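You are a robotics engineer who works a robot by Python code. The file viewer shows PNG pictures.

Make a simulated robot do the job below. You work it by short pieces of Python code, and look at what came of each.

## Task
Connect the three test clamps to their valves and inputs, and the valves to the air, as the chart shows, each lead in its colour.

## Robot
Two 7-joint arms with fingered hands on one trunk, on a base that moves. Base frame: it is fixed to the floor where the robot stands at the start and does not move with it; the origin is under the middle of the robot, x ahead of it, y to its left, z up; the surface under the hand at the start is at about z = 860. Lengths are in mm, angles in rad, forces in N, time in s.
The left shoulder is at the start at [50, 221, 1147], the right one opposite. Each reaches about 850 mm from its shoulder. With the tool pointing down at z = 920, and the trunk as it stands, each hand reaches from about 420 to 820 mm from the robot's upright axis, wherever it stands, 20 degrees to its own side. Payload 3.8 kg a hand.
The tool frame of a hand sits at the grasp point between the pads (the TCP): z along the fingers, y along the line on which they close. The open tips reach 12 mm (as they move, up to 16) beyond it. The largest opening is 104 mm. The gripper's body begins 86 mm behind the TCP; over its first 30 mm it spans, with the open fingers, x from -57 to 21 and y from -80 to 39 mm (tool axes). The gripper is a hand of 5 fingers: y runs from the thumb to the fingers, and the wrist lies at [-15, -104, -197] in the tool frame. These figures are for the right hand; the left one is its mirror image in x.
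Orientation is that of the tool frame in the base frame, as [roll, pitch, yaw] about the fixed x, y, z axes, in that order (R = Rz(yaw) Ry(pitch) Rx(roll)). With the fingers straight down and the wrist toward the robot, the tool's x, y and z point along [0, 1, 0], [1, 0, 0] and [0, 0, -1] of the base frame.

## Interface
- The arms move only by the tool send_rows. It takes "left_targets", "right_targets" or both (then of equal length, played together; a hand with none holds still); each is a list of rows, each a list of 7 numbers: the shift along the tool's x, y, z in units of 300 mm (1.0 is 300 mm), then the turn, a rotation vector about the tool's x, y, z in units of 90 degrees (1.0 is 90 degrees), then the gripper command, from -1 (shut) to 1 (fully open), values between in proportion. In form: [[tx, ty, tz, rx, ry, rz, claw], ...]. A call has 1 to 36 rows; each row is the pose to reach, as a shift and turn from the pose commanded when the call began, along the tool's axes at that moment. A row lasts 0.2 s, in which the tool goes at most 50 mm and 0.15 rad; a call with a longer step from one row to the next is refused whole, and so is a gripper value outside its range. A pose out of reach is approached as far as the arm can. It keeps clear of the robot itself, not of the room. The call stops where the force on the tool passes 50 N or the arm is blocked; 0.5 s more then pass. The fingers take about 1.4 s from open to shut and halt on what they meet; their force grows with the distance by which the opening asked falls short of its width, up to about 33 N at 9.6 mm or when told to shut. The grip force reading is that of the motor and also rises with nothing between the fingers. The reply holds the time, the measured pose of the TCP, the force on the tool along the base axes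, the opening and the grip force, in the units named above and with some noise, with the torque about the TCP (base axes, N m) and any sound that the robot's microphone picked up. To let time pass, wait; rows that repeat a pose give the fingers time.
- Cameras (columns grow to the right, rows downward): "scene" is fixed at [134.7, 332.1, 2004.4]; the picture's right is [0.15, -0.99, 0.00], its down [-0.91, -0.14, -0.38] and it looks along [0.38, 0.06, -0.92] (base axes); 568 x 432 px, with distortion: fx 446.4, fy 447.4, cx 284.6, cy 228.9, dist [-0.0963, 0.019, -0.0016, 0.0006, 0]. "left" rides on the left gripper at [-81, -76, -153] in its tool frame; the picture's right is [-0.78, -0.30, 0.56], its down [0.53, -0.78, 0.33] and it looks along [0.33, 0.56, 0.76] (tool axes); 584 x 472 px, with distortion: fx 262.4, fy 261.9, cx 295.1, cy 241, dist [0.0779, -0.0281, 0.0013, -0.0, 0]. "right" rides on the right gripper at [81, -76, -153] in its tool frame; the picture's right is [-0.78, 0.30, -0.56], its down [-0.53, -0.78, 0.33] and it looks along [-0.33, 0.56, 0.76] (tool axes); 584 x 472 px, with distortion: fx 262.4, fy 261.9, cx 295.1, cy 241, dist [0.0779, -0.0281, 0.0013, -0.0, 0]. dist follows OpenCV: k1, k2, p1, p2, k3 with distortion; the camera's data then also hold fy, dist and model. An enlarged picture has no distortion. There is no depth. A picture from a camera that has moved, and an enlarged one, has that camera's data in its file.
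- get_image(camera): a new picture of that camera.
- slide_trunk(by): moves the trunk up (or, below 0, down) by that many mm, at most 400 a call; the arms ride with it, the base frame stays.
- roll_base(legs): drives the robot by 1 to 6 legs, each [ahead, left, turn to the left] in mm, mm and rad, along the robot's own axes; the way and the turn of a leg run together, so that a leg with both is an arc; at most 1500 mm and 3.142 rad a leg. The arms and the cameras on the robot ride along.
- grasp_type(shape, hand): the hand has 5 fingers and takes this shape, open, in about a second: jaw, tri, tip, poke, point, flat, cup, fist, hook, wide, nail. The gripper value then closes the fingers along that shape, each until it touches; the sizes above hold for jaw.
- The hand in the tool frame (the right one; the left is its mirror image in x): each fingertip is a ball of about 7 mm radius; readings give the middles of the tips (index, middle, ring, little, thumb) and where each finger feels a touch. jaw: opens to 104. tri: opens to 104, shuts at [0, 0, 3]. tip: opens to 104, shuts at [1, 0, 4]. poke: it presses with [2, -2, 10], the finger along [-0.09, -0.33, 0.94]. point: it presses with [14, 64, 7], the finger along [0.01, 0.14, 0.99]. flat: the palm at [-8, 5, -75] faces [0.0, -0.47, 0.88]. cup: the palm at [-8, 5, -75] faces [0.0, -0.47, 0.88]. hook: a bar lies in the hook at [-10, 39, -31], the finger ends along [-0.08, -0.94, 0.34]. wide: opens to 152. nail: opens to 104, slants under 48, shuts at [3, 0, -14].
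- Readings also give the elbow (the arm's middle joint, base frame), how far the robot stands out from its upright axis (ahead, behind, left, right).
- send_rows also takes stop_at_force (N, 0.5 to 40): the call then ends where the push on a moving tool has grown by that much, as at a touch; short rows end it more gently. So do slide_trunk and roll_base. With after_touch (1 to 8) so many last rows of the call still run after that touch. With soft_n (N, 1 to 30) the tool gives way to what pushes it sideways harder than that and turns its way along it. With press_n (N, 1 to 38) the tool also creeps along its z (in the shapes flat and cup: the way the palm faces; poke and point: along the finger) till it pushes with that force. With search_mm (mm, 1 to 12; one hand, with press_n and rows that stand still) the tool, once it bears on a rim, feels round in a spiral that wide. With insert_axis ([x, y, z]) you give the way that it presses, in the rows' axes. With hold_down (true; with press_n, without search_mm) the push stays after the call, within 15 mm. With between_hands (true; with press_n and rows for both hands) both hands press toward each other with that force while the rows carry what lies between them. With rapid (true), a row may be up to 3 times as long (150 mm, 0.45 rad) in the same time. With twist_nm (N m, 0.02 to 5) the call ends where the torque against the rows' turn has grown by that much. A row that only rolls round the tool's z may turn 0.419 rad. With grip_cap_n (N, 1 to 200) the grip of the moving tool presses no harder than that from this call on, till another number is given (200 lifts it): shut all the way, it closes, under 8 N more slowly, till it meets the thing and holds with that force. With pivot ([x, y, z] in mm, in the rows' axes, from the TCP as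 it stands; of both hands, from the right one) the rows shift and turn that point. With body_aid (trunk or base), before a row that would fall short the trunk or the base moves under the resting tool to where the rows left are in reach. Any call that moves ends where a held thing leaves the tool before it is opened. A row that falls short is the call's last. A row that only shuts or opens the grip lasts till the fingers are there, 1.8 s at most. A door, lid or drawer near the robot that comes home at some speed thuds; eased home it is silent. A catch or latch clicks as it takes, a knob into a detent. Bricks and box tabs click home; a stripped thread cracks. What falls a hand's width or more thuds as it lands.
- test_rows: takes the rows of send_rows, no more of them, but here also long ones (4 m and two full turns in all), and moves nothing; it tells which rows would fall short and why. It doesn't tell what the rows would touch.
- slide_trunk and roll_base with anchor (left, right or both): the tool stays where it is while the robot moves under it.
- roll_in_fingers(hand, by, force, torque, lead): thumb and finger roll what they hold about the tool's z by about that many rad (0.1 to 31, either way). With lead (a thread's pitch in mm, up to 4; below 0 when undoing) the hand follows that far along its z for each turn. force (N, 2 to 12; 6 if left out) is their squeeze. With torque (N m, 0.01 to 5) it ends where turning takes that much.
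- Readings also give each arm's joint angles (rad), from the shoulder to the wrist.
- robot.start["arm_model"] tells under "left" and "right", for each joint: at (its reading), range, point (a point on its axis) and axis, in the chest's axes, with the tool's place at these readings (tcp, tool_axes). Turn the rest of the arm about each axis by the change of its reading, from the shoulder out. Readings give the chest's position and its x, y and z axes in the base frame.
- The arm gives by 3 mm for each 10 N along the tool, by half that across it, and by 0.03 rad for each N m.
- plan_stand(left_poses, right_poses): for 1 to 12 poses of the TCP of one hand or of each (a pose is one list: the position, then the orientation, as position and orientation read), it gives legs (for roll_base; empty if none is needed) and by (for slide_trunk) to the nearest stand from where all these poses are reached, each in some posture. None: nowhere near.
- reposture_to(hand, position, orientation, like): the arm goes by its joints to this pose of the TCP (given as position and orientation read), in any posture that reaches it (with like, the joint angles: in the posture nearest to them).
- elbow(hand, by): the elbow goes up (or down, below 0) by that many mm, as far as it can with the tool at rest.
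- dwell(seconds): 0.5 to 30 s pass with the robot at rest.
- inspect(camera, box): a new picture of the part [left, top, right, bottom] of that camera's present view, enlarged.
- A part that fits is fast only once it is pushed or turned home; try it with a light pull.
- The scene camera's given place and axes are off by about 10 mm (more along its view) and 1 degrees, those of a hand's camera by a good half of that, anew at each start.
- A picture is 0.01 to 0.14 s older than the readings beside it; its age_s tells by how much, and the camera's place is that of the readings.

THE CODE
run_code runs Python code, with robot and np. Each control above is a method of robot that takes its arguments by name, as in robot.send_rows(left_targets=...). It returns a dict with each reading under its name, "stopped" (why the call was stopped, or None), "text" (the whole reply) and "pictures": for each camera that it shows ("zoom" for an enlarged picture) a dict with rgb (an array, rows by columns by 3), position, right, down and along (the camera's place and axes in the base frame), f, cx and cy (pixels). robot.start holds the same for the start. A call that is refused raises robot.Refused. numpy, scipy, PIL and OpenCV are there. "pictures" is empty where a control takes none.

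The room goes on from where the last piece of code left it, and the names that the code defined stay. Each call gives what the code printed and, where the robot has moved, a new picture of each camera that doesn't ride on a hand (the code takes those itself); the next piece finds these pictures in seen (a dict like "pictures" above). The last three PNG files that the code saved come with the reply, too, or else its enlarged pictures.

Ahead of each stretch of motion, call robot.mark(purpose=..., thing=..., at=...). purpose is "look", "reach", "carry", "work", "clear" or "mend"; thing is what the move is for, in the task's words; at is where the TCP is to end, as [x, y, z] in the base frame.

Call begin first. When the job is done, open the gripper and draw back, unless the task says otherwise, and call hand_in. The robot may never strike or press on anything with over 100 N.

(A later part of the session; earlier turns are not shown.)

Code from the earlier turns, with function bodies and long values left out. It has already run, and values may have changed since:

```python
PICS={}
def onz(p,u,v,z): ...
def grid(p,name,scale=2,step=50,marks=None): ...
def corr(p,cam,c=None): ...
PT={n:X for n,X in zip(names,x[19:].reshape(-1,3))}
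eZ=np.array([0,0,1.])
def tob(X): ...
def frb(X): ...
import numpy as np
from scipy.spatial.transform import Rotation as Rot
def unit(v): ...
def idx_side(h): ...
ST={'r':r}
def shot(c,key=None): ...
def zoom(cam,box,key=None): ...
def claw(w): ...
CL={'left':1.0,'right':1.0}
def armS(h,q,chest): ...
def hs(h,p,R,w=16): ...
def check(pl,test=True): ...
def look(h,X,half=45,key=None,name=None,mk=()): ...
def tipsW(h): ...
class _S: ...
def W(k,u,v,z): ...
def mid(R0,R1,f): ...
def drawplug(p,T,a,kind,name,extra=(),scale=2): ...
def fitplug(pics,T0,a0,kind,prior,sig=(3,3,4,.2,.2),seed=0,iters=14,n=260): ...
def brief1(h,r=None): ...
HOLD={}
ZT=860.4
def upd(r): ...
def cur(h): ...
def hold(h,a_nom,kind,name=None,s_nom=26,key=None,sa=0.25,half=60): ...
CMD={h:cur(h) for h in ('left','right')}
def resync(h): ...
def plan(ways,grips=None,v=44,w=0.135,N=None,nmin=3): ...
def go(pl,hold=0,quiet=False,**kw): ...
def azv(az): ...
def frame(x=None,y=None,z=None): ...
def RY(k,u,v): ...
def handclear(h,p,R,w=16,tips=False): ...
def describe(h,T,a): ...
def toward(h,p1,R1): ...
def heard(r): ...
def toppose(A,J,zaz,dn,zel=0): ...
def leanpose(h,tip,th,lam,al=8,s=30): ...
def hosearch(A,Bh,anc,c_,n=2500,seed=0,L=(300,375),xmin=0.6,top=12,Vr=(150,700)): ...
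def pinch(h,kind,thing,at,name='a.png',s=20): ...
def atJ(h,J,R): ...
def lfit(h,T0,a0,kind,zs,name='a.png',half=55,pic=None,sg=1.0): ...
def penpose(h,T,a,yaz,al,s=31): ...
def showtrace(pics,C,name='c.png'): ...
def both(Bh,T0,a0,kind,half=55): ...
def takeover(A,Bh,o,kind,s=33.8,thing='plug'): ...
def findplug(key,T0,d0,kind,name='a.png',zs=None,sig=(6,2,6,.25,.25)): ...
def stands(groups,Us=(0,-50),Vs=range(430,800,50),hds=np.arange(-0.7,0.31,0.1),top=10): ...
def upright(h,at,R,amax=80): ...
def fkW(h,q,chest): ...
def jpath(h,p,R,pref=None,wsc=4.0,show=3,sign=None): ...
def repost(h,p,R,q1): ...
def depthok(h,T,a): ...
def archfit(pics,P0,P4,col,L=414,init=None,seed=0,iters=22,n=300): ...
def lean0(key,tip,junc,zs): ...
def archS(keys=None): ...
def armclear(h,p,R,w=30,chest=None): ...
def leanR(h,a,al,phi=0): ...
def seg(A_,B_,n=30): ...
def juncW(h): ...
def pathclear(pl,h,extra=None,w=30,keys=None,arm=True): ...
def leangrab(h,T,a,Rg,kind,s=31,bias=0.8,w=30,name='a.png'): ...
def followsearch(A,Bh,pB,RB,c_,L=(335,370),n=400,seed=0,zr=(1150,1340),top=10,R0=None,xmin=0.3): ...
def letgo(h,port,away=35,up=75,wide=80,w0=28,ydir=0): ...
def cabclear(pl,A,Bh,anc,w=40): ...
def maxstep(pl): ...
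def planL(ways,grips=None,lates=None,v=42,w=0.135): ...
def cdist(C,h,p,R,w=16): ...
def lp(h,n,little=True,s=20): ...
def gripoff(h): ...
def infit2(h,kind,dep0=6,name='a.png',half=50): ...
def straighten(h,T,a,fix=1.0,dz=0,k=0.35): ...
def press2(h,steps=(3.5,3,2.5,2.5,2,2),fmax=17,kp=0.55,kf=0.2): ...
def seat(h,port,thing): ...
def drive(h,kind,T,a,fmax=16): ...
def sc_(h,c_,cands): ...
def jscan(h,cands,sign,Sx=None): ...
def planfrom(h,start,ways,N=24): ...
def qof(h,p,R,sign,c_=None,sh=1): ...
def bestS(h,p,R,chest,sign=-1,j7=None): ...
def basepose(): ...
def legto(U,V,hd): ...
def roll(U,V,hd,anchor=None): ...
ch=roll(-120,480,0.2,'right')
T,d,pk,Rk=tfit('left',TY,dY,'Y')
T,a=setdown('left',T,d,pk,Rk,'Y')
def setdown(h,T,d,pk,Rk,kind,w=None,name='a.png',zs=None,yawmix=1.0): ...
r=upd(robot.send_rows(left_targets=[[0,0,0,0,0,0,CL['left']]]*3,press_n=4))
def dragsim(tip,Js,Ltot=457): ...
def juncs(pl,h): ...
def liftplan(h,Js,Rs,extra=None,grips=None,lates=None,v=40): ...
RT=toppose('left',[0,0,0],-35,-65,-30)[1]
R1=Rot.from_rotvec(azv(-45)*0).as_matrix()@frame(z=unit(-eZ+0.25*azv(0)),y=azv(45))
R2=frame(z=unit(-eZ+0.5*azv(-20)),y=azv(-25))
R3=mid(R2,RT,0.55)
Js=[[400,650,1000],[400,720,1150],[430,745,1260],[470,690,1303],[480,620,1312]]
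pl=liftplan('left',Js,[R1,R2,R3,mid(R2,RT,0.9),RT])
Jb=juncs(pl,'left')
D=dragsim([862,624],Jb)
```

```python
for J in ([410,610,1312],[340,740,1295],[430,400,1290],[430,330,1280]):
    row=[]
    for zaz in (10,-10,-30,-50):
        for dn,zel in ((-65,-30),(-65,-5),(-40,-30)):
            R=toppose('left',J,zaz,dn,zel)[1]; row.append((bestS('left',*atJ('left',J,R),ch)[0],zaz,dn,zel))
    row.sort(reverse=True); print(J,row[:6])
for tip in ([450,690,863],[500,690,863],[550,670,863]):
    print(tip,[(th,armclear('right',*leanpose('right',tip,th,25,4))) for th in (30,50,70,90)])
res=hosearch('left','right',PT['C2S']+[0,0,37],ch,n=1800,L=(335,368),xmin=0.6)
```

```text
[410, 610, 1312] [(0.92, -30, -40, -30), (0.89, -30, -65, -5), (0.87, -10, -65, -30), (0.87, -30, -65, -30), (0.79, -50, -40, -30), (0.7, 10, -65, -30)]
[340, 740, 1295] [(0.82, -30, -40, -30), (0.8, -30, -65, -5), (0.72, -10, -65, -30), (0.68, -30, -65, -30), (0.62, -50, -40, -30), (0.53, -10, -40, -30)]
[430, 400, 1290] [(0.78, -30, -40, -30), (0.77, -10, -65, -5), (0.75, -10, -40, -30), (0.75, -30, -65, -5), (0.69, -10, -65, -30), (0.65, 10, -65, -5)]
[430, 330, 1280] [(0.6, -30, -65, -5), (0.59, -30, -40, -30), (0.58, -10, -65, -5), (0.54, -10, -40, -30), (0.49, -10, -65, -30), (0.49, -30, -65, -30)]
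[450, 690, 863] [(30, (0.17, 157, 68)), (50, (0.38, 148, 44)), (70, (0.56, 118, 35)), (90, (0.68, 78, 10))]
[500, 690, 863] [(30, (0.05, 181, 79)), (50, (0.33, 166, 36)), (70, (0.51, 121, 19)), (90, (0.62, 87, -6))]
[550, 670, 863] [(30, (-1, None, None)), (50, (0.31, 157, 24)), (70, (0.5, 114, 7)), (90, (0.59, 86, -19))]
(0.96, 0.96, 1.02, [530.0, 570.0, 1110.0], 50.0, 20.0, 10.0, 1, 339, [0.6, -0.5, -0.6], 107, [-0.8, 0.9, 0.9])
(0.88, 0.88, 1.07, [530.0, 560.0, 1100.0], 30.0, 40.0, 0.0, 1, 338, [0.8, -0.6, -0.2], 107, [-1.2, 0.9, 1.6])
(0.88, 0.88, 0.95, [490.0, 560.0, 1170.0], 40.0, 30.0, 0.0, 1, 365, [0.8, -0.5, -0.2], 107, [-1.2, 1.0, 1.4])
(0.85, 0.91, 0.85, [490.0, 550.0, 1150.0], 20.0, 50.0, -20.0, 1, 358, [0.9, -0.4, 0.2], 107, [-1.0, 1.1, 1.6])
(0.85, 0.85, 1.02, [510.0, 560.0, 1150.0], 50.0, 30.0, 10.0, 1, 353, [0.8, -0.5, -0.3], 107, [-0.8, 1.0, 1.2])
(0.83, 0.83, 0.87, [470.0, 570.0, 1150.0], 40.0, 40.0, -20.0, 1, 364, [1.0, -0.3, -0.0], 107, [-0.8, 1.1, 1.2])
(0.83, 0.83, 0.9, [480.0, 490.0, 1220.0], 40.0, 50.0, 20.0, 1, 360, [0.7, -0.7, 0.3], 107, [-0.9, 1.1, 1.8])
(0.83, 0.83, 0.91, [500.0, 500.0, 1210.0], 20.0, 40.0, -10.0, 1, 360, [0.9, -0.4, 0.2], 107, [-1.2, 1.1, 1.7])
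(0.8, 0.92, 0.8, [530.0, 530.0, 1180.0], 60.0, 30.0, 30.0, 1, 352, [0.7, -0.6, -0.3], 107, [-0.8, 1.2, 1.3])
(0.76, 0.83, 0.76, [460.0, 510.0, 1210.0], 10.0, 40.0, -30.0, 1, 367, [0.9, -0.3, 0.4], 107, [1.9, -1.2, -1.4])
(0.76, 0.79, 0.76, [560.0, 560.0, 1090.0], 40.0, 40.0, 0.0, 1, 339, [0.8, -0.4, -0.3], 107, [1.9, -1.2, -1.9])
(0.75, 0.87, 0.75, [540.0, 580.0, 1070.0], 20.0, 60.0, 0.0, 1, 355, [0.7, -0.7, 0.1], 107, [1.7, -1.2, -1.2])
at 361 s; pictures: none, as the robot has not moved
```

```python
RT=toppose('left',[0,0,0],-25,-55,-30)[1]; R3=mid(R2,RT,0.55)
Js=[[385,650,1000],[345,710,1150],[325,745,1260],[350,710,1303],[405,615,1311]]
pR,RR=cur('right'); Rw=frame(z=unit(-eZ+0.35*azv(70)),y=azv(-5))
pl=liftplan('left',Js,[R1,R2,R3,mid(R2,RT,0.9),RT],{'right':[(frb([545,260,1130]),mid(RR,Rw,0.3)),(frb([520,520,1135]),Rw)]},{'right':claw(38)},{'right':12}); check(pl)
Jb=juncs(pl,'left'); D=dragsim([862,624],Jb); print(D[::len(D)//10].round().tolist(),D[-1].round())
pathclear(pl,'right',None,50,arm=False)
```

```text
left N 28 clear 0 (41.2, 'table', [-2.0, -39.0, -30.0]) track (1.24, 0.16, 54) [1.64, 0.65, -0.75, 1.56, 1.86, -0.92, -1.06]
right N 28 clear 0 (99.0, 'table', [8.5, 45.92857142857143, 3.0]) track (0.41, 0.44, 66) [1.63, 0.49, -0.98, 1.5, 0.9, -1.57, 1.2]
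arm-arm 27 35
every row is in reach
left fingertips at the last pose, as now bent (base frame): [[344.0, 663.0, 1335.0], [316.0, 691.0, 1355.0], [320.0, 704.0, 1369.0], [322.0, 711.0, 1379.0], [343.0, 686.0, 1323.0]]
right fingertips at the last pose, as now bent (base frame): [[499.0, 590.0, 1137.0], [501.0, 575.0, 1132.0], [446.0, 539.0, 1180.0], [445.0, 526.0, 1183.0], [406.0, 580.0, 1132.0]]
[[832.0, 624.0, -0.0, 465.0], [823.0, 624.0, -2.0, 431.0], [804.0, 625.0, -3.0, 420.0], [779.0, 627.0, -5.0, 405.0], [751.0, 630.0, -7.0, 389.0], [715.0, 635.0, -9.0, 368.0], [652.0, 648.0, -13.0, 323.0], [578.0, 667.0, -16.0, 263.0], [509.0, 688.0, -16.0, 189.0], [473.0, 696.0, 5.0, 108.0], [461.0, 688.0, 49.0, 91.0]] [460. 686.  52.  91.]
[[56, 99], [56, 99], [56, 99], [56, 99], [56, 99], [56, 99], [56, 99], [56, 99], [56, 99], [56, 99], [56, 99], [56, 99], [58, 99], [62, 99], [70, 99], [81, 99], [85, 99], [77, 99], [65, 99], [62, 99], [43, 99], [31, 99], [41, 99], [59, 99], [77, 99], [85, 99], [90, 99], [91, 99]]
at 361 s; pictures: scene
```

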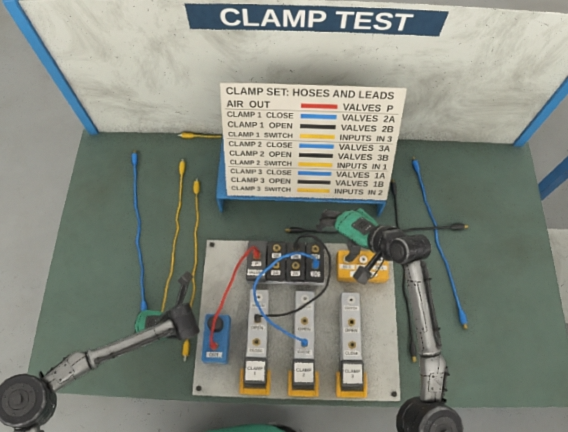

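```python
Js=[[385,650,1000],[345,705,1150],[320,735,1260],[345,700,1303],[410,600,1311]]
pl=liftplan('left',Js,[R1,R2,R3,mid(R2,RT,0.9),RT]); check(pl)
D=dragsim([862,624],juncs(pl,'left')); print(D[-1].round())
go(pl,hold=2)
print(heard(ST['r']))
hold('left',HOLD['left'][1],'Y',None,s_nom=21); print(tob(juncW('left')))
z=look('scene',frb([470,660,900]),45,'ls'); grid(z,'a.png')
z=look('right',frb([470,660,900]),60,'lr'); grid(z,'b.png')
```

```text
left N 29 clear 0 (41.1, 'table', [-2.0, -39.0, -30.0]) track (1.2, 0.19, 57) [1.67, 0.63, -0.8, 1.55, 1.86, -0.88, -1.05]
arm-arm 0 304
every row is in reach
left fingertips at the last pose, as now bent (base frame): [[351.0, 648.0, 1335.0], [323.0, 677.0, 1355.0], [326.0, 690.0, 1369.0], [328.0, 697.0, 1379.0], [349.0, 672.0, 1323.0]]
[456. 678.  59.  91.]
["left joints allow a turn about the tool's z of: [2.269, -0.524]"]
err [-0.8 -2.4  2.2] 0.008 t 367.3 None [] left [ 441.7  607.2 1325.8] F [0.3, 0.1, -0.1] w 10.4 g 12.5 tips [-4.0, 11.2, -13.6] [-3.4, -14.2, -15.1] touch [[-4.5, 7.0, -14.6], [-3.3, -9.0, -15.0]]
[]
score 40 left tip(tool) [ 17.4  -0.1 -16.2] alpha -95.2 ay -0.0 s 21.1 off [0.  1.4 0.1] tip(bench) [ 439.3  620.8 1344.7] tilt 138.7
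[ 412.4  601.7 1307.1]
at 367 s; pictures: scene, a.png, b.png
```

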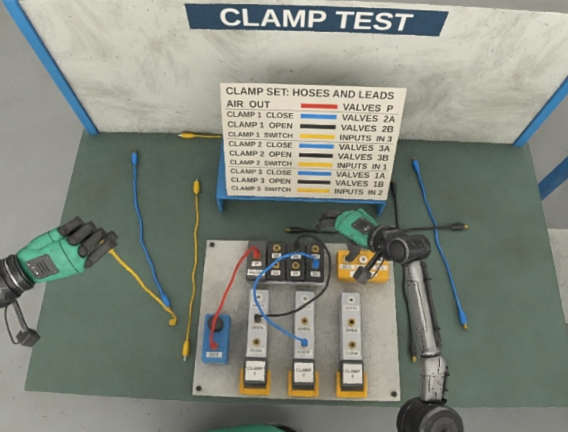

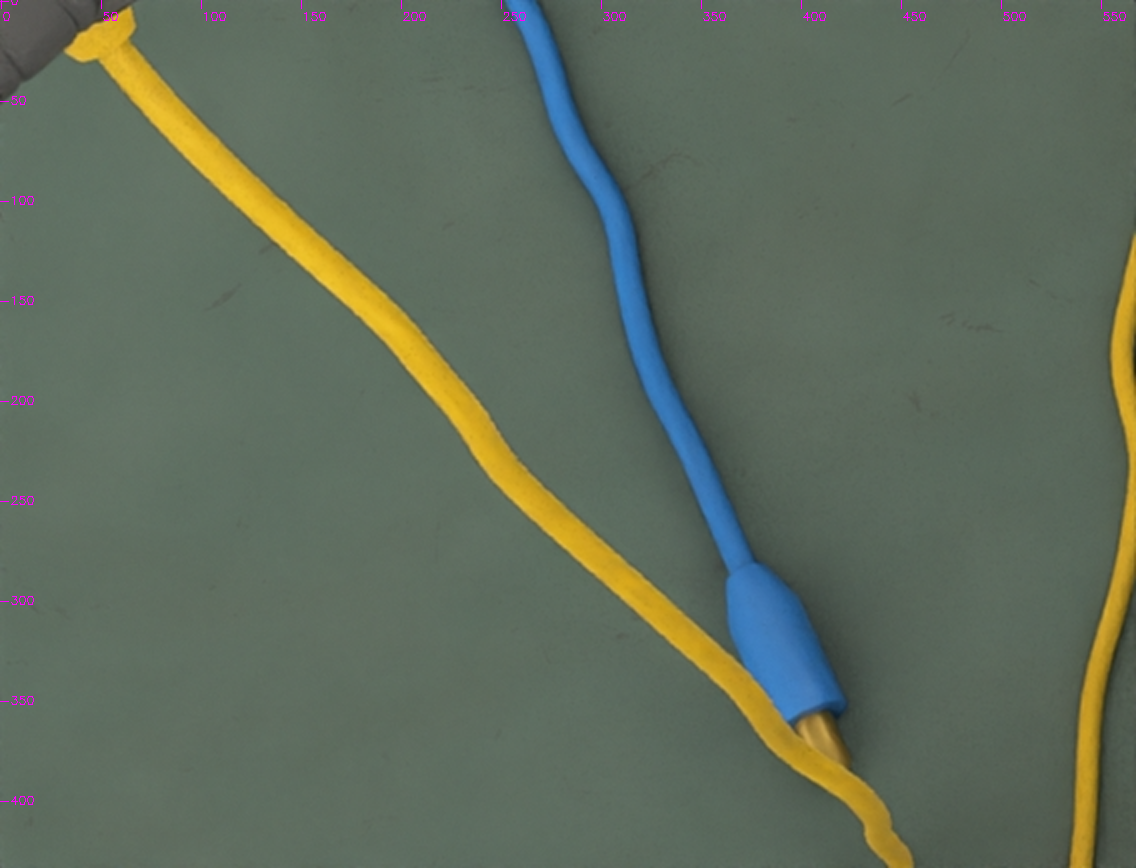

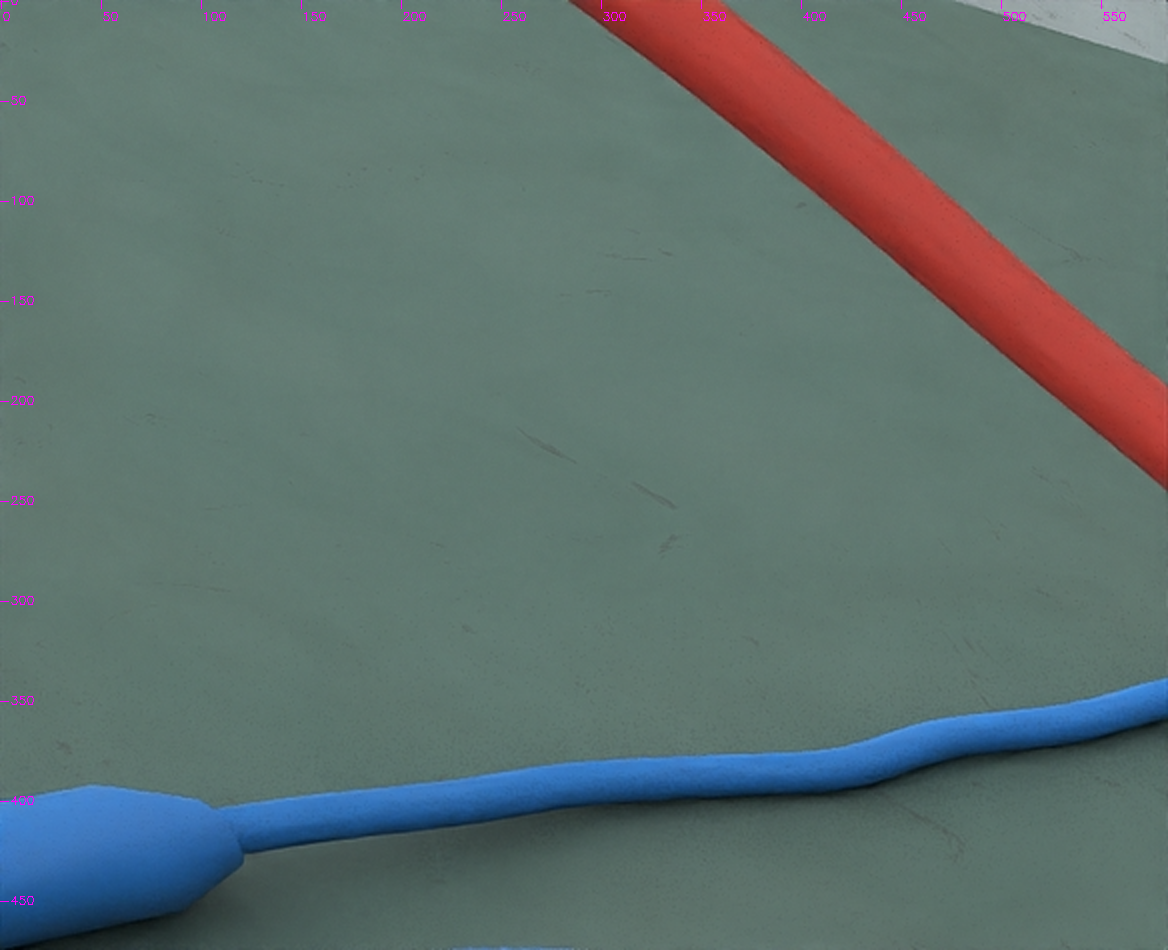

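```python
z=zoom('scene',[148,295,208,340],'ls'); grid(z,'a.png')
z=shot('right','lr0'); grid(z,'b.png')
z=shot('left','ll0'); grid(z,'c.png')
```

```text
at 367 s; pictures: a.png, b.png, c.png
```

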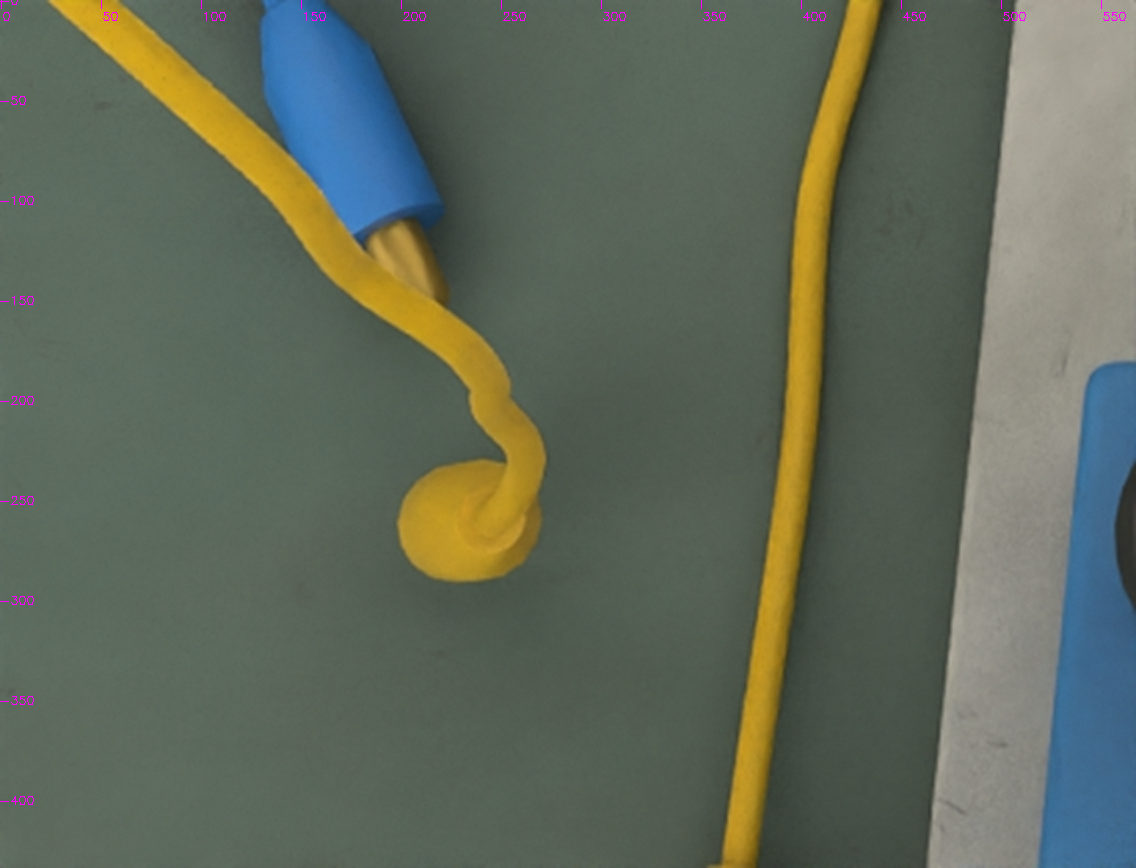

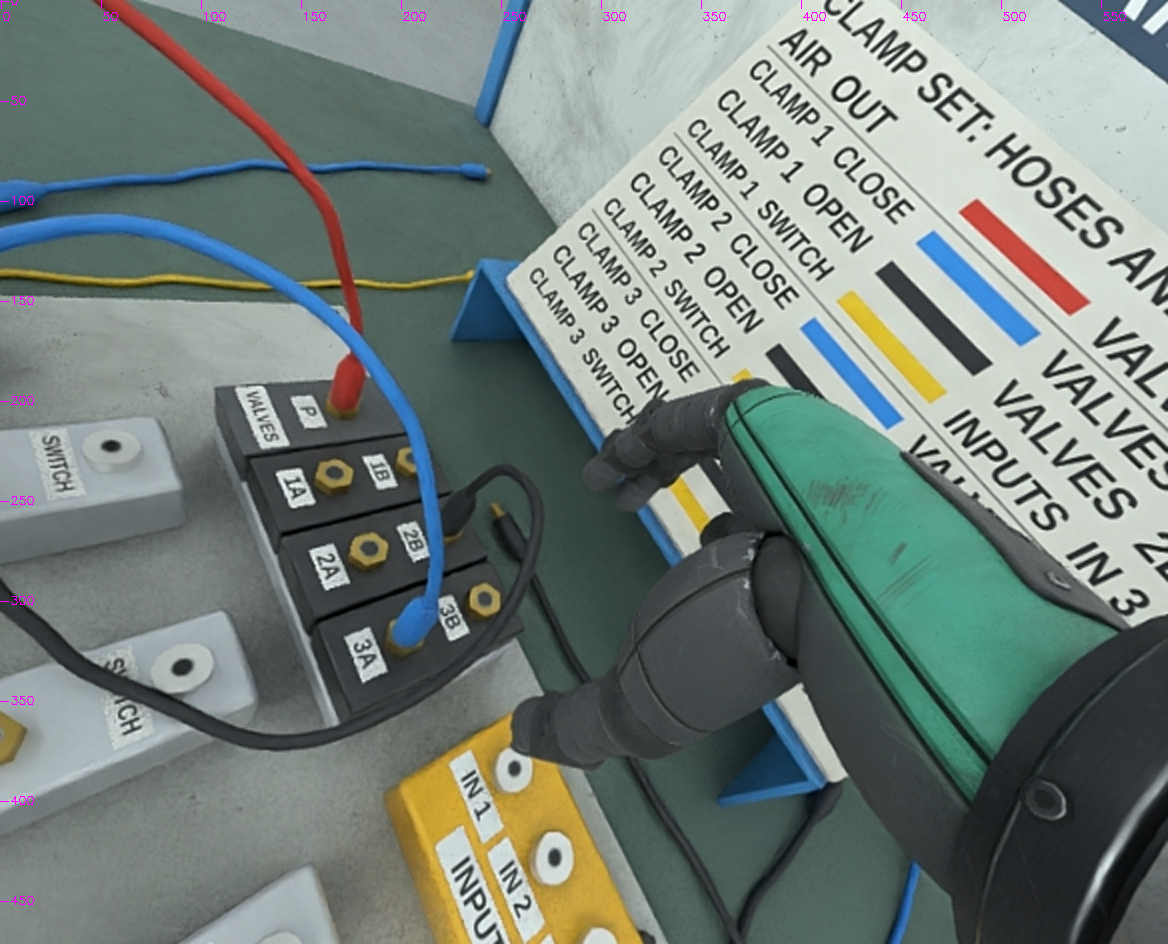

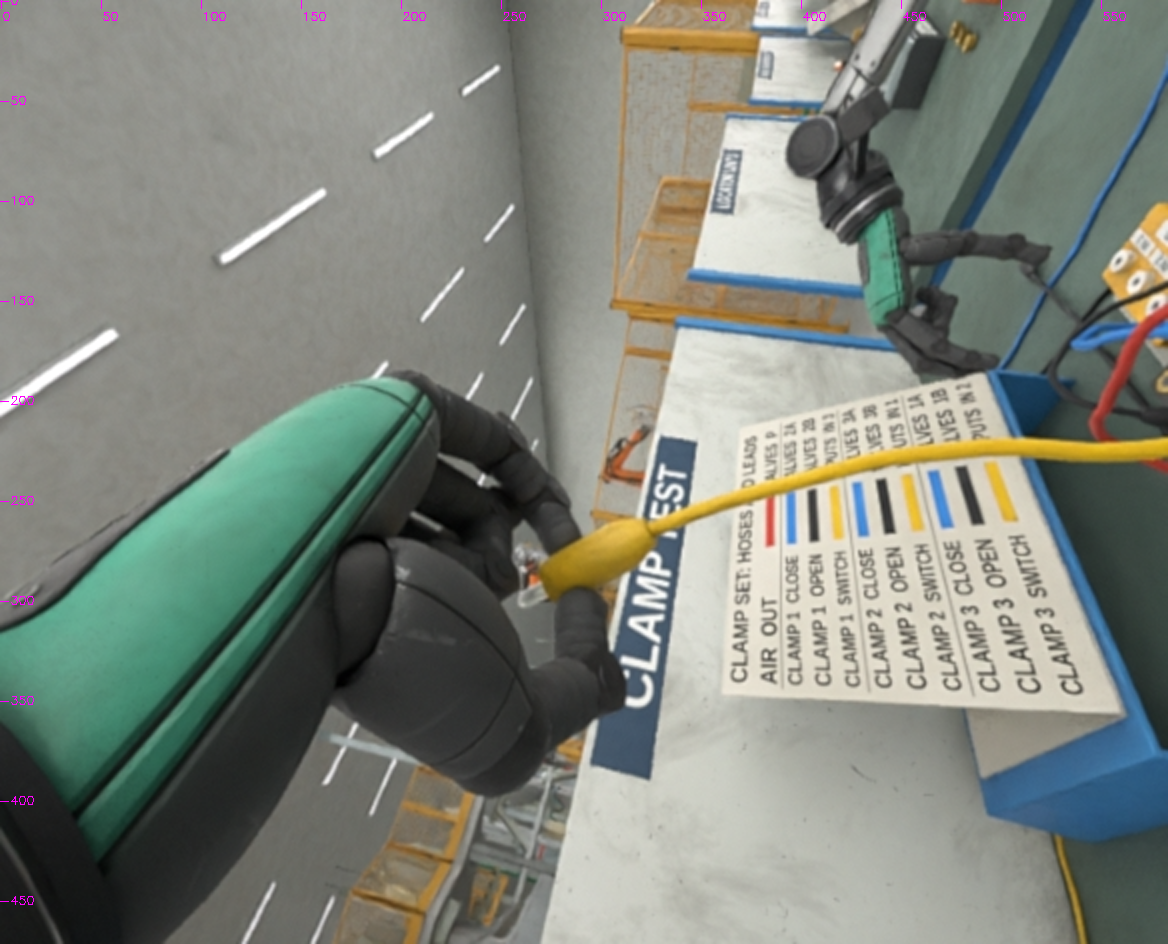

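```python
T0=W('ls',445,522,863); print(tob(T0)); o,dv=RY('ls',490,525); J0=onz(corr(PICS['ls'],'scene'),(490.5)/2-.5,525.5/2-.5,908); a0=unit(T0-J0); print(tob(J0),tob(a0*100))
for sd_ in range(2):
    T,a,sc,sd=fitplug([PICS['ls']],T0,a0,'Y',lambda T_,a_:[(T_[2]-861.5)/1]+list((a_-a0)/0.3),sig=(3,3,1,.12,.12),seed=sd_); print(tob(T),tob(a*100),sc,'lean %.0f toward %.0f'%(np.degrees(np.arccos(-a[2])),np.degrees(np.arctan2(*tob(a)[[1,0]]))))
drawplug(PICS['ls'],T,a,'Y','a.png')
print(np.linalg.norm(juncW('left')-(T-a*50)),tob(unit(juncW('left')-(T-a*50))*100))
def graspopts(h,T,a,top,yazs=range(-40,61,10),als=(-12,-5,2,8)):
    cab=seg(T-a*52,top,60)[4:]; dc=unit(top-(T-a*50)); out=[]
    for y in yazs:
        for al in als:
            p,R=penpose(h,T,a,y,al); ac=armclear(h,p,R,30); d=R.T@dc; d[0]*=idx_side(h)
            out.append((y,al,ac,cdist(cab,h,p,R,16),handclear(h,p,R,30)[0],d.round(2).tolist()))
    for o_ in out:
        if o_[2][0]>0.15: print(o_)
graspopts('right',T,a,juncW('left'),als=(-12,-2))
```

```text
[378.9 601.1 863. ]
[370.7 583.5 908. ] [ 16.7  35.9 -91.8]
[378.9 601.2 861.5] [ 14.4  35.5 -92.4] 34.262123292301524 lean 23 toward 68
[378.9 601.3 861.5] [ 14.4  35.6 -92.4] 34.26253830309442 lean 23 toward 68
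401.9734575964265 [10.1  4.5 99.4]
(-40, -12, (0.53, 21, 71), 23, 1.5, [0.63, -0.06, -0.77])
(-40, -2, (0.59, 32, 73), 20, 6.6, [0.49, -0.06, -0.87])
(-30, -12, (0.48, 16, 60), 22, -7.7, [0.64, 0.02, -0.77])
(-30, -2, (0.57, 29, 69), 17, 3.9, [0.49, 0.02, -0.87])
(-20, -12, (0.45, 10, 61), 20, -10.5, [0.63, 0.09, -0.77])
(-20, -2, (0.54, 25, 58), 13, 2.8, [0.48, 0.09, -0.87])
(-10, -12, (0.43, 2, 63), 18, -11.8, [0.61, 0.16, -0.78])
(-10, -2, (0.49, 18, 55), 10, 3.1, [0.46, 0.16, -0.87])
(0, -12, (0.42, -3, 66), 16, -11.4, [0.57, 0.23, -0.78])
(0, -2, (0.46, 14, 56), 6, 4.7, [0.43, 0.23, -0.87])
(10, -12, (0.42, -13, 70), 13, -9.4, [0.53, 0.29, -0.79])
(10, -2, (0.45, 8, 58), 3, 7.5, [0.39, 0.29, -0.87])
(20, -12, (0.44, -21, 73), 9, -7.4, [0.48, 0.35, -0.81])
(20, -2, (0.44, -2, 61), -1, 10.4, [0.33, 0.35, -0.88])
(30, -12, (0.41, -28, 71), 5, -4.2, [0.41, 0.4, -0.82])
(30, -2, (0.45, -13, 65), -5, 12.3, [0.27, 0.4, -0.88])
(40, -12, (0.34, -27, 56), 1, -0.7, [0.34, 0.43, -0.83])
(40, -2, (0.47, -27, 67), -7, 12.7, [0.19, 0.43, -0.88])
(50, -12, (0.29, -15, 41), -3, -2.5, [0.26, 0.45, -0.85])
(50, -2, (0.43, -36, 67), -7, 9.3, [0.11, 0.45, -0.88])
(60, -12, (0.3, -4, 28), -5, -6.0, [0.18, 0.46, -0.87])
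(60, -2, (0.37, -31, 53), -4, 3.4, [0.02, 0.46, -0.89])
at 367 s; pictures: a.png
```

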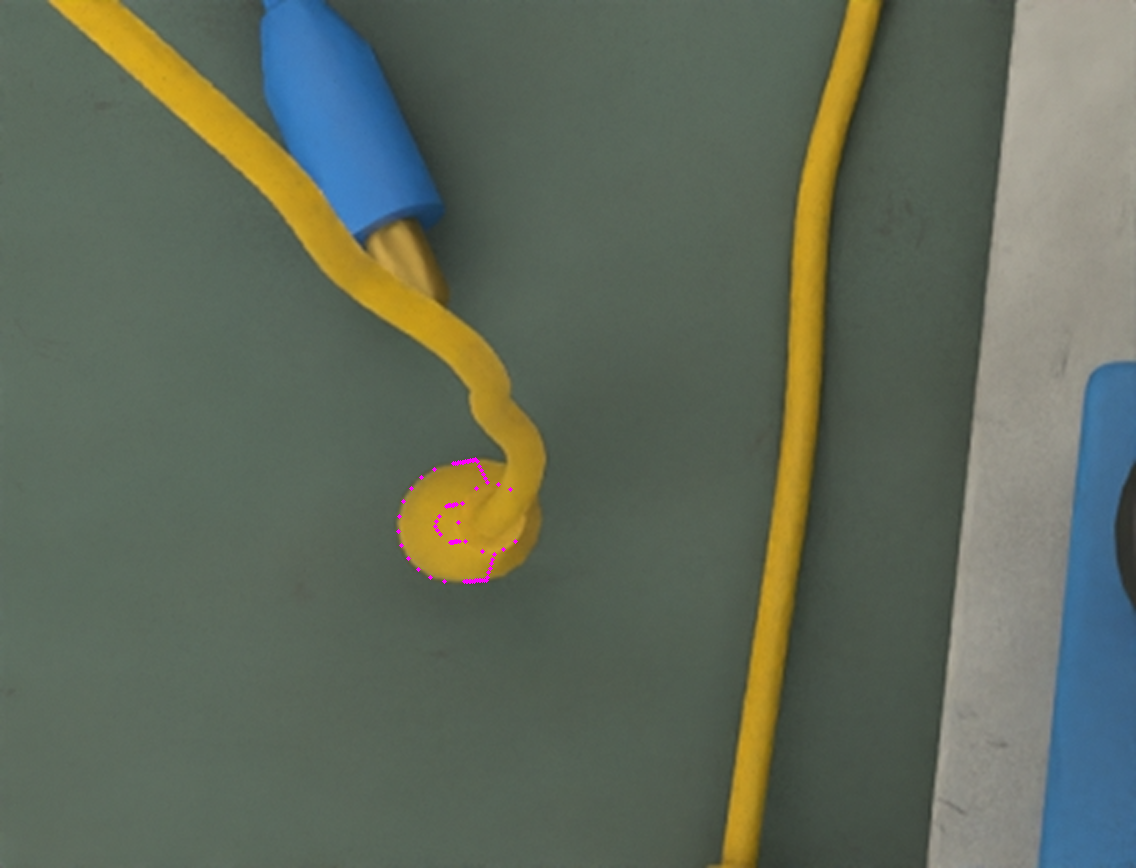

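```python
top_=juncW('left'); cab=seg(T-a*52,top_,60)[4:]
SL=np.r_[hs('left',*cur('left'),16),armS('left',np.array(ST['r']['left_joint angles']),ch)]
for y in (-60,-50,-40,-30,-20):
    for al in (4,9,14):
        p,R=penpose('right',T,a,y,al); pp=p+R@[-22,0,-22]
        print(y,al,armclear('right',p,R,30),cdist(cab,'right',p,R,16),handclear('right',p,R,30),'pre',handclear('right',pp,R,36)[:2],armclear('right',pp,R,36))
```

```text
-60 4 (0.56, 41, 83) 8 (22.2, 'knob', [-46.0, 16.0, -72.0]) pre (10.3, 'knob') (0.54, 20, 95)
-60 9 (0.54, 47, 81) 1 (24.2, 'knob', [-46.0, 16.0, -72.0]) pre (14.8, 'knob') (0.52, 25, 96)
-60 14 (0.5, 53, 80) -6 (27.4, 'knob', [-46.0, 16.0, -72.0]) pre (17.1, 'knob') (0.51, 31, 102)
-50 4 (0.55, 39, 83) 9 (18.0, 'knob', [-46.0, 16.0, -72.0]) pre (6.3, 'knob') (0.56, 14, 92)
-50 9 (0.56, 46, 83) 0 (21.2, 'knob', [-46.0, 16.0, -72.0]) pre (8.5, 'knob') (0.54, 21, 94)
-50 14 (0.53, 53, 83) -8 (25.4, 'knob', [-46.0, 16.0, -72.0]) pre (11.2, 'knob') (0.5, 29, 101)
-40 4 (0.56, 39, 76) 9 (15.3, 'knob', [-46.0, 16.0, -72.0]) pre (-0.3, 'knob') (0.54, 12, 85)
-40 9 (0.55, 47, 84) 1 (19.2, 'knob', [-46.0, 16.0, -72.0]) pre (2.4, 'knob') (0.56, 21, 92)
-40 14 (0.56, 54, 84) -8 (24.3, 'knob', [-46.0, 16.0, -72.0]) pre (8.0, 'knob') (0.53, 30, 95)
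-30 4 (0.6, 38, 73) 10 (13.6, 'knob', [-46.0, 16.0, -72.0]) pre (-4.3, 'knob') (0.53, 12, 83)
-30 9 (0.57, 47, 77) 2 (18.2, 'knob', [-46.0, 16.0, -72.0]) pre (-0.2, 'knob') (0.54, 22, 85)
-30 14 (0.55, 55, 85) -6 (24.0, 'knob', [-46.0, 16.0, -72.0]) pre (6.4, 'knob') (0.56, 31, 93)
-20 4 (0.6, 36, 66) 7 (12.9, 'knob', [-46.0, 16.0, -72.0]) pre (-6.1, 'knob') (0.48, 9, 74)
-20 9 (0.6, 45, 73) 4 (18.1, 'knob', [-46.0, 16.0, -72.0]) pre (-1.4, 'knob') (0.54, 19, 82)
-20 14 (0.56, 54, 79) -3 (24.5, 'knob', [-46.0, 16.0, -72.0]) pre (6.3, 'knob') (0.54, 29, 90)
at 367 s; pictures: none, as the robot has not moved
```

```python
def rowsJ(h,Js,R=None,g=None):
    R=CMD[h][1] if R is None else R; e=CMD[h][0]-cur(h)[0]
    P=np.array([atJ(h,J,R)[0]+e for J in Js]); return {h:(P,Rot.from_matrix([R]*len(P)),np.full(len(P),CL[h]))}
def sstep(f): return f*f*(3-2*f)
J0=tob(juncW('left')); J1=np.array([440,730,1304.]); J2=np.array([447,645,1301.])
f=np.arange(1,14)/13; Js=[J0+(J1-J0)*sstep(np.clip((x-0.08)/0.84,0,1))+[0,0,26*np.sin(np.pi*x)**0.8] for x in f]
Js+=[J1+(J2-J1)*sstep(x) for x in np.arange(1,8)/7]
pl=rowsJ('left',Js); check(pl)
robot.mark(purpose='mend',thing='yellow lead, away from the air knob',at=pl['left'][0][-1].tolist())
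go(pl,hold=1); print(tob(juncW('left')))
z=look('scene',frb([440,690,890]),35,'ls'); grid(z,'a.png')
```

```text
left N 20 clear 0 (99.0, 'table', [-2.0, 15.0, -14.0]) track (0.09, 0.47, 66) [1.82, 0.7, -1.05, 1.35, 2.21, -0.83, -1.35]
arm-arm 0 413
every row is in reach
left fingertips at the last pose, as now bent (base frame): [[380.0, 696.0, 1327.0], [350.0, 724.0, 1351.0], [354.0, 736.0, 1367.0], [356.0, 743.0, 1376.0], [379.0, 718.0, 1316.0]]
["left joints allow a turn about the tool's z of: [1.92, -0.698]"]
err [ 0.5 -1.   3.9] 0.008 t 372.0 None [] left [ 475.1  650.4 1316.8] F [0.9, -0.2, 0.6] w 10.7 g 12.5 tips [-4.2, 10.5, -15.5] [-3.4, -14.2, -15.1] touch [[-3.8, 6.7, -15.3], [-3.2, -8.6, -15.3]]
[ 445.7  643.5 1299.3]
at 372 s; pictures: scene, a.png
```

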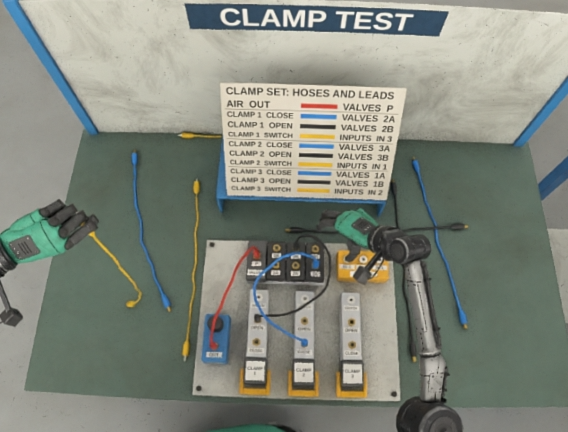

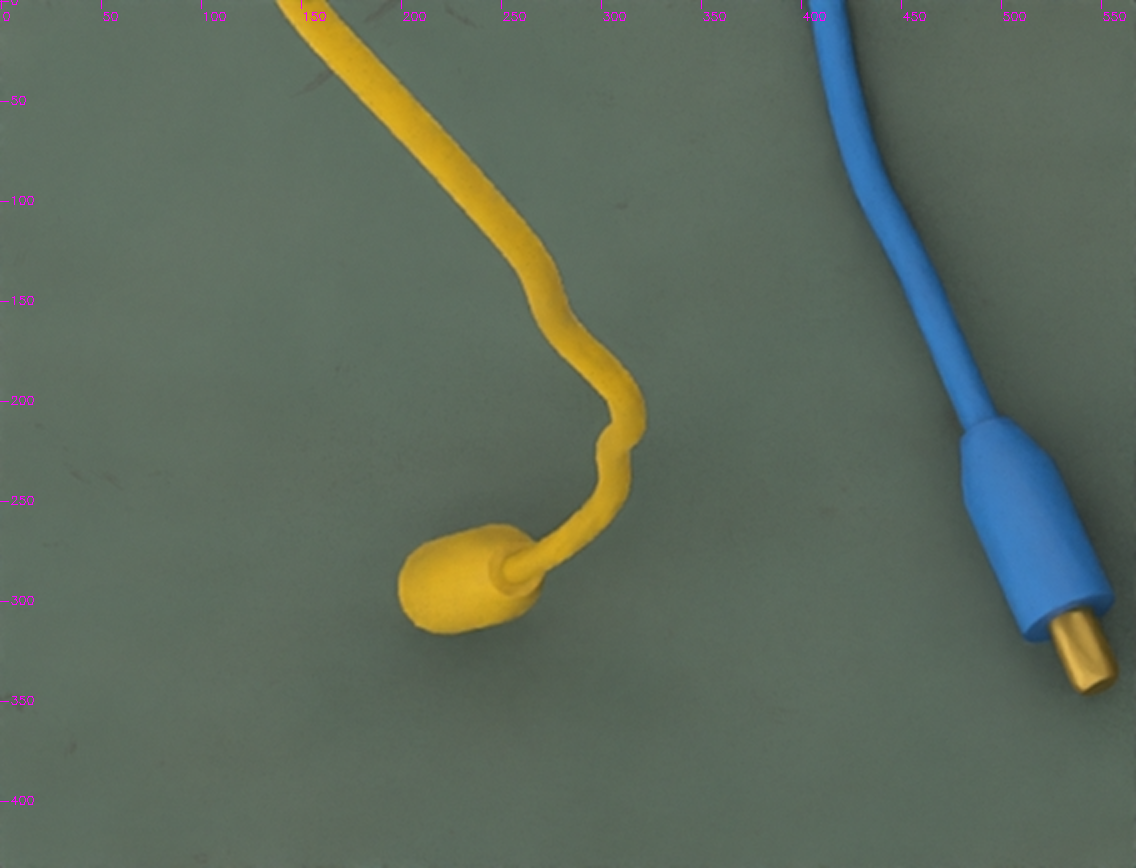

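```python
def scenelean(tipuv,juncuv,kind,zs=861.5,key='ls'):
    T0=W(key,*tipuv,zs); J0=W(key,*juncuv,zs+42); a0=unit(T0-J0); bf=None
    for sd_ in range(3):
        f=fitplug([PICS[key]],T0,a0,kind,lambda T_,a_:[(T_[2]-zs)/1]+list((a_-a0)/0.3),sig=(3,3,1,.12,.12),seed=sd_)
        if bf is None or f[2]>bf[2]: bf=f
    T,a,sc,_=bf; print(tob(T),tob(a*100),round(sc),'lean %.0f toward %.0f'%(np.degrees(np.arccos(-a[2])),np.degrees(np.arctan2(*tob(a)[[1,0]])))); drawplug(PICS[key],T,a,kind,'a.png'); return T,a
T,a=scenelean((410,598),(515,570),'Y')
top_=juncW('left'); print(np.linalg.norm(top_-(T-a*50))); cab=seg(T-a*52,top_,60)[4:]
for y in (-30,-20,-10,0,10):
    for al in (0,5,10):
        p,R=penpose('right',T,a,y,al); pp=p+R@[-25,0,-20]
        print(y,al,armclear('right',p,R,30),cdist(cab,'right',p,R,16),handclear('right',p,R,30)[:2],'pre',handclear('right',pp,R,36)[:2],armclear('right',pp,R,36))
```

```text
[420.9 722.5 861.5] [  8.6  57.7 -81.2] 36 lean 36 toward 82
401.3360089230054
-30 0 (0.61, 103, 29) 19 (27.9, 'table') pre (29.8, 'table') (0.68, 79, 29)
-30 5 (0.57, 116, 36) 11 (29.8, 'table') pre (34.5, 'table') (0.67, 93, 34)
-30 10 (0.52, 131, 37) 2 (31.6, 'table') pre (39.0, 'table') (0.63, 107, 44)
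-20 0 (0.65, 90, 21) 17 (30.5, 'table') pre (32.1, 'table') (0.73, 64, 29)
-20 5 (0.61, 104, 29) 12 (32.4, 'table') pre (36.8, 'table') (0.72, 79, 31)
-20 10 (0.56, 119, 37) 3 (34.3, 'table') pre (41.4, 'table') (0.67, 95, 34)
-10 0 (0.68, 76, 23) 14 (33.2, 'table') pre (34.8, 'table') (0.71, 49, 22)
-10 5 (0.65, 91, 21) 9 (35.1, 'table') pre (39.5, 'table') (0.76, 65, 30)
-10 10 (0.6, 107, 31) 5 (37.0, 'table') pre (44.1, 'table') (0.71, 82, 31)
0 0 (0.7, 62, 24) 10 (36.0, 'table') pre (37.8, 'table') (0.57, 33, 7)
0 5 (0.69, 78, 20) 5 (37.9, 'table') pre (42.6, 'table') (0.74, 50, 22)
0 10 (0.64, 94, 23) 0 (39.2, 'table') pre (46.4, 'table') (0.75, 68, 30)
10 0 (0.58, 48, 12) 7 (33.8, 'table') pre (35.7, 'table') (0.42, 18, -3)
10 5 (0.7, 64, 24) 1 (35.0, 'table') pre (39.6, 'table') (0.6, 36, 7)
10 10 (0.68, 81, 21) -4 (36.1, 'table') pre (43.4, 'table') (0.78, 54, 24)
at 372 s; pictures: a.png
```

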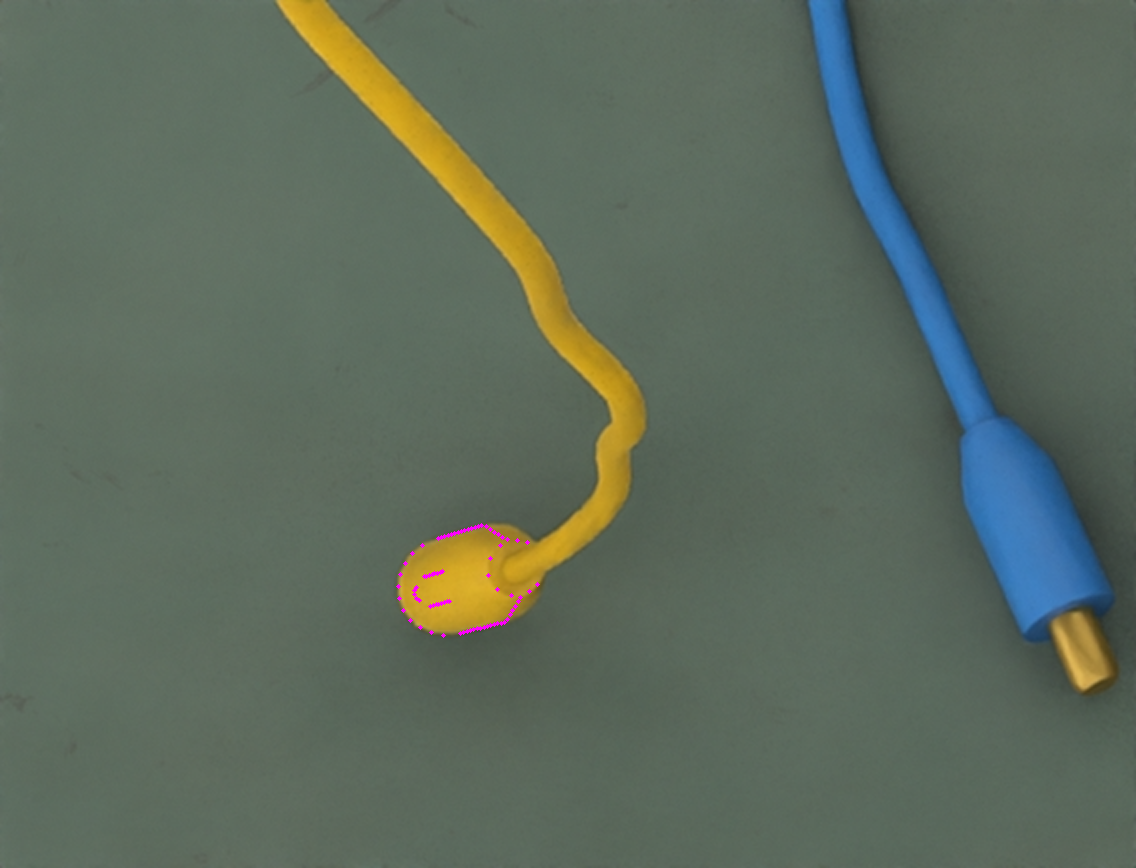

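```python
pg,Rg=penpose('right',T,a,-15,2); pp=pg+Rg@[-32,0,-18]; pR,RR=cur('right')
pl=planL({'right':[(frb([545,260,1125]),mid(RR,Rg,0.2)),(frb([530,440,1140]),mid(RR,Rg,0.55)),(frb([470,590,1020]),mid(RR,Rg,0.92)),(frb([432,650,925]),Rg),(pp,Rg)]},{'right':claw(38)},v=44); check(pl)
pathclear(pl,'right',cab,45,arm=False)
```

```text
right N 18 clear 17 (29.7, 'table', [-9.5, 37.0, -24.0]) track (0.67, 0.4, 72) [1.23, 0.36, -1.35, 1.73, 0.43, -1.29, 2.0]
arm-arm 10 104
every row is in reach
right fingertips at the last pose, as now bent (base frame): [[372.0, 718.0, 887.0], [371.0, 704.0, 878.0], [315.0, 663.0, 921.0], [312.0, 650.0, 920.0], [278.0, 720.0, 889.0]]
[[59, 99, 445], [71, 99, 428], [81, 99, 395], [70, 99, 351], [64, 99, 307], [52, 99, 263], [36, 99, 220], [49, 99, 178], [64, 99, 139], [57, 99, 109], [47, 99, 87], [40, 99, 69], [48, 99, 54], [50, 88, 46], [49, 70, 31], [52, 56, 28], [55, 36, 40], [57, 30, 39]]
at 372 s; pictures: scene
```

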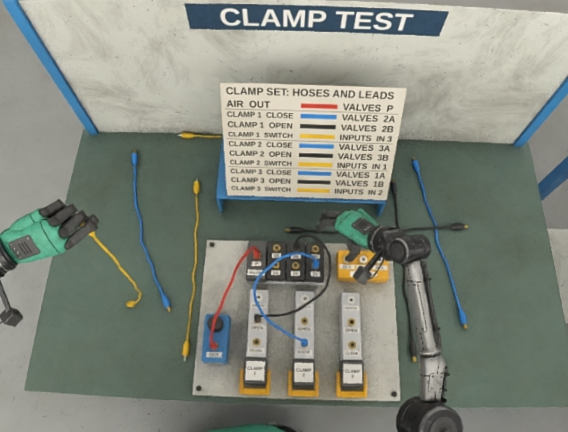

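```python
robot.mark(purpose='reach',thing='yellow lead, first plug',at=pg.tolist())
go(pl,hold=1)
T,a=lfit('right',T,a,'Y',861.8,sg=1.5)
```

```text
["right joints allow a turn about the tool's z of: [2.094, -6.283]"]
err [-1.  -0.3 -1.5] 0.003 t 376.4 None [] right [408.8 667.6 889. ] F [0.1, -0.2, -0.2] w 38.7 g 0.0 tips [8.9, 25.7, 4.3] [-0.2, -27.2, 3.0] touch []
plug [422.2 718.2 861.8] axis [ 10.2  55.2 -82.8] lean 34 toward 79 score 1
right tip(tool) [28.8  2.1 50.6] alpha 0.5 ay 1.4 s 47.3 off [28.4  1.7 -0.3] tip(bench) [422.2 718.2 861.8] tilt 34.1
at 377 s; pictures: scene, a.png
```

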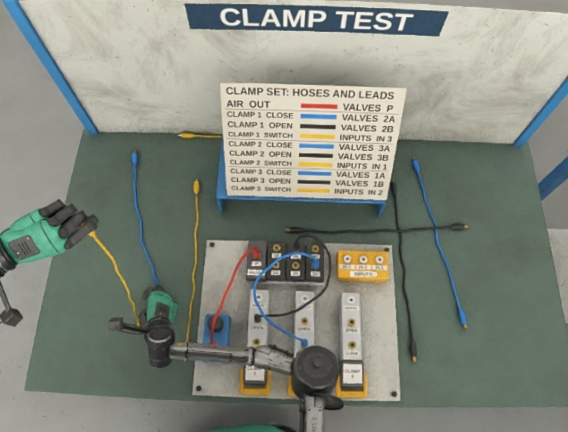

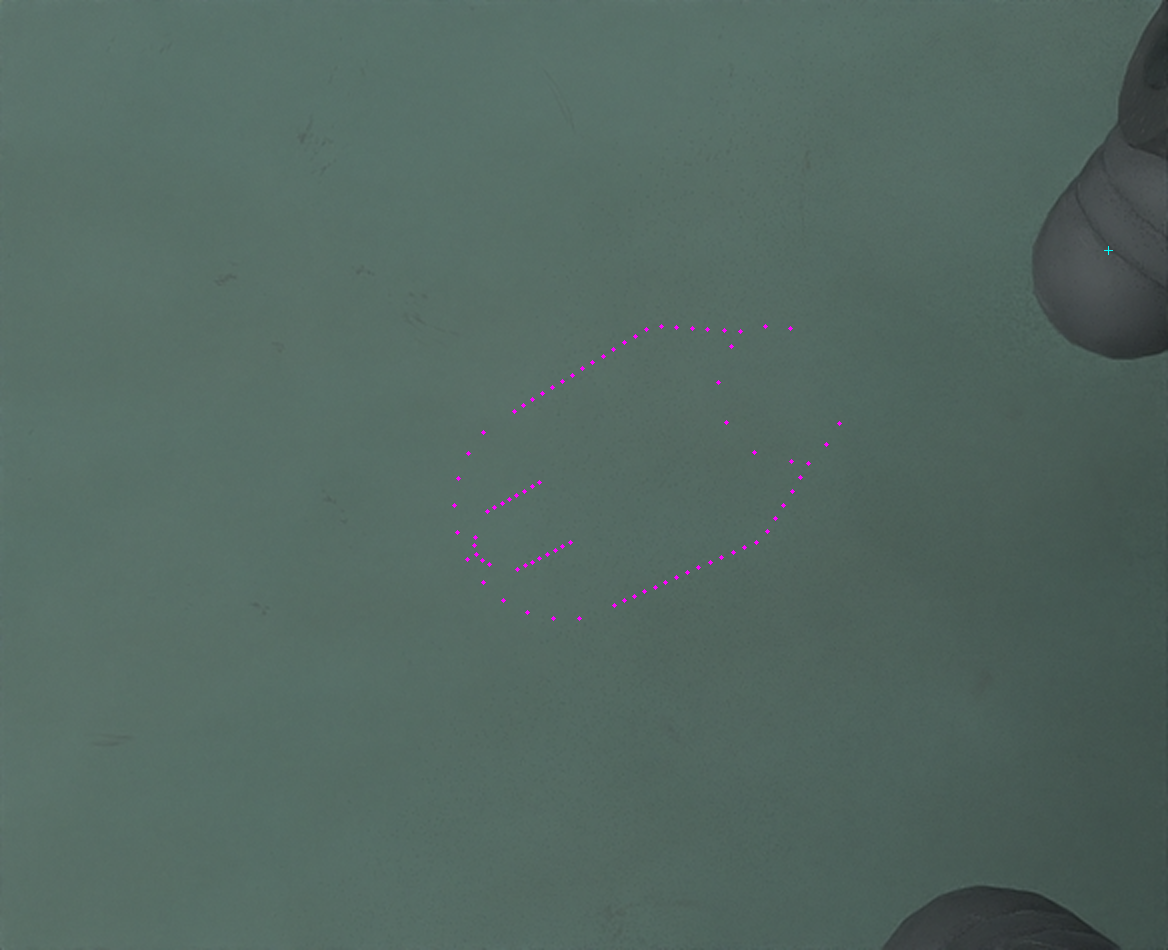

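```python
z=zoom('scene',[95,275,205,360],'ls'); grid(z,'a.png')
z=shot('right','lr0'); grid(z,'b.png')
print(tob(juncW('left')),heard(ST['r']))
```

```text
[ 445.7  643.8 1299. ] []
at 377 s; pictures: a.png, b.png
```

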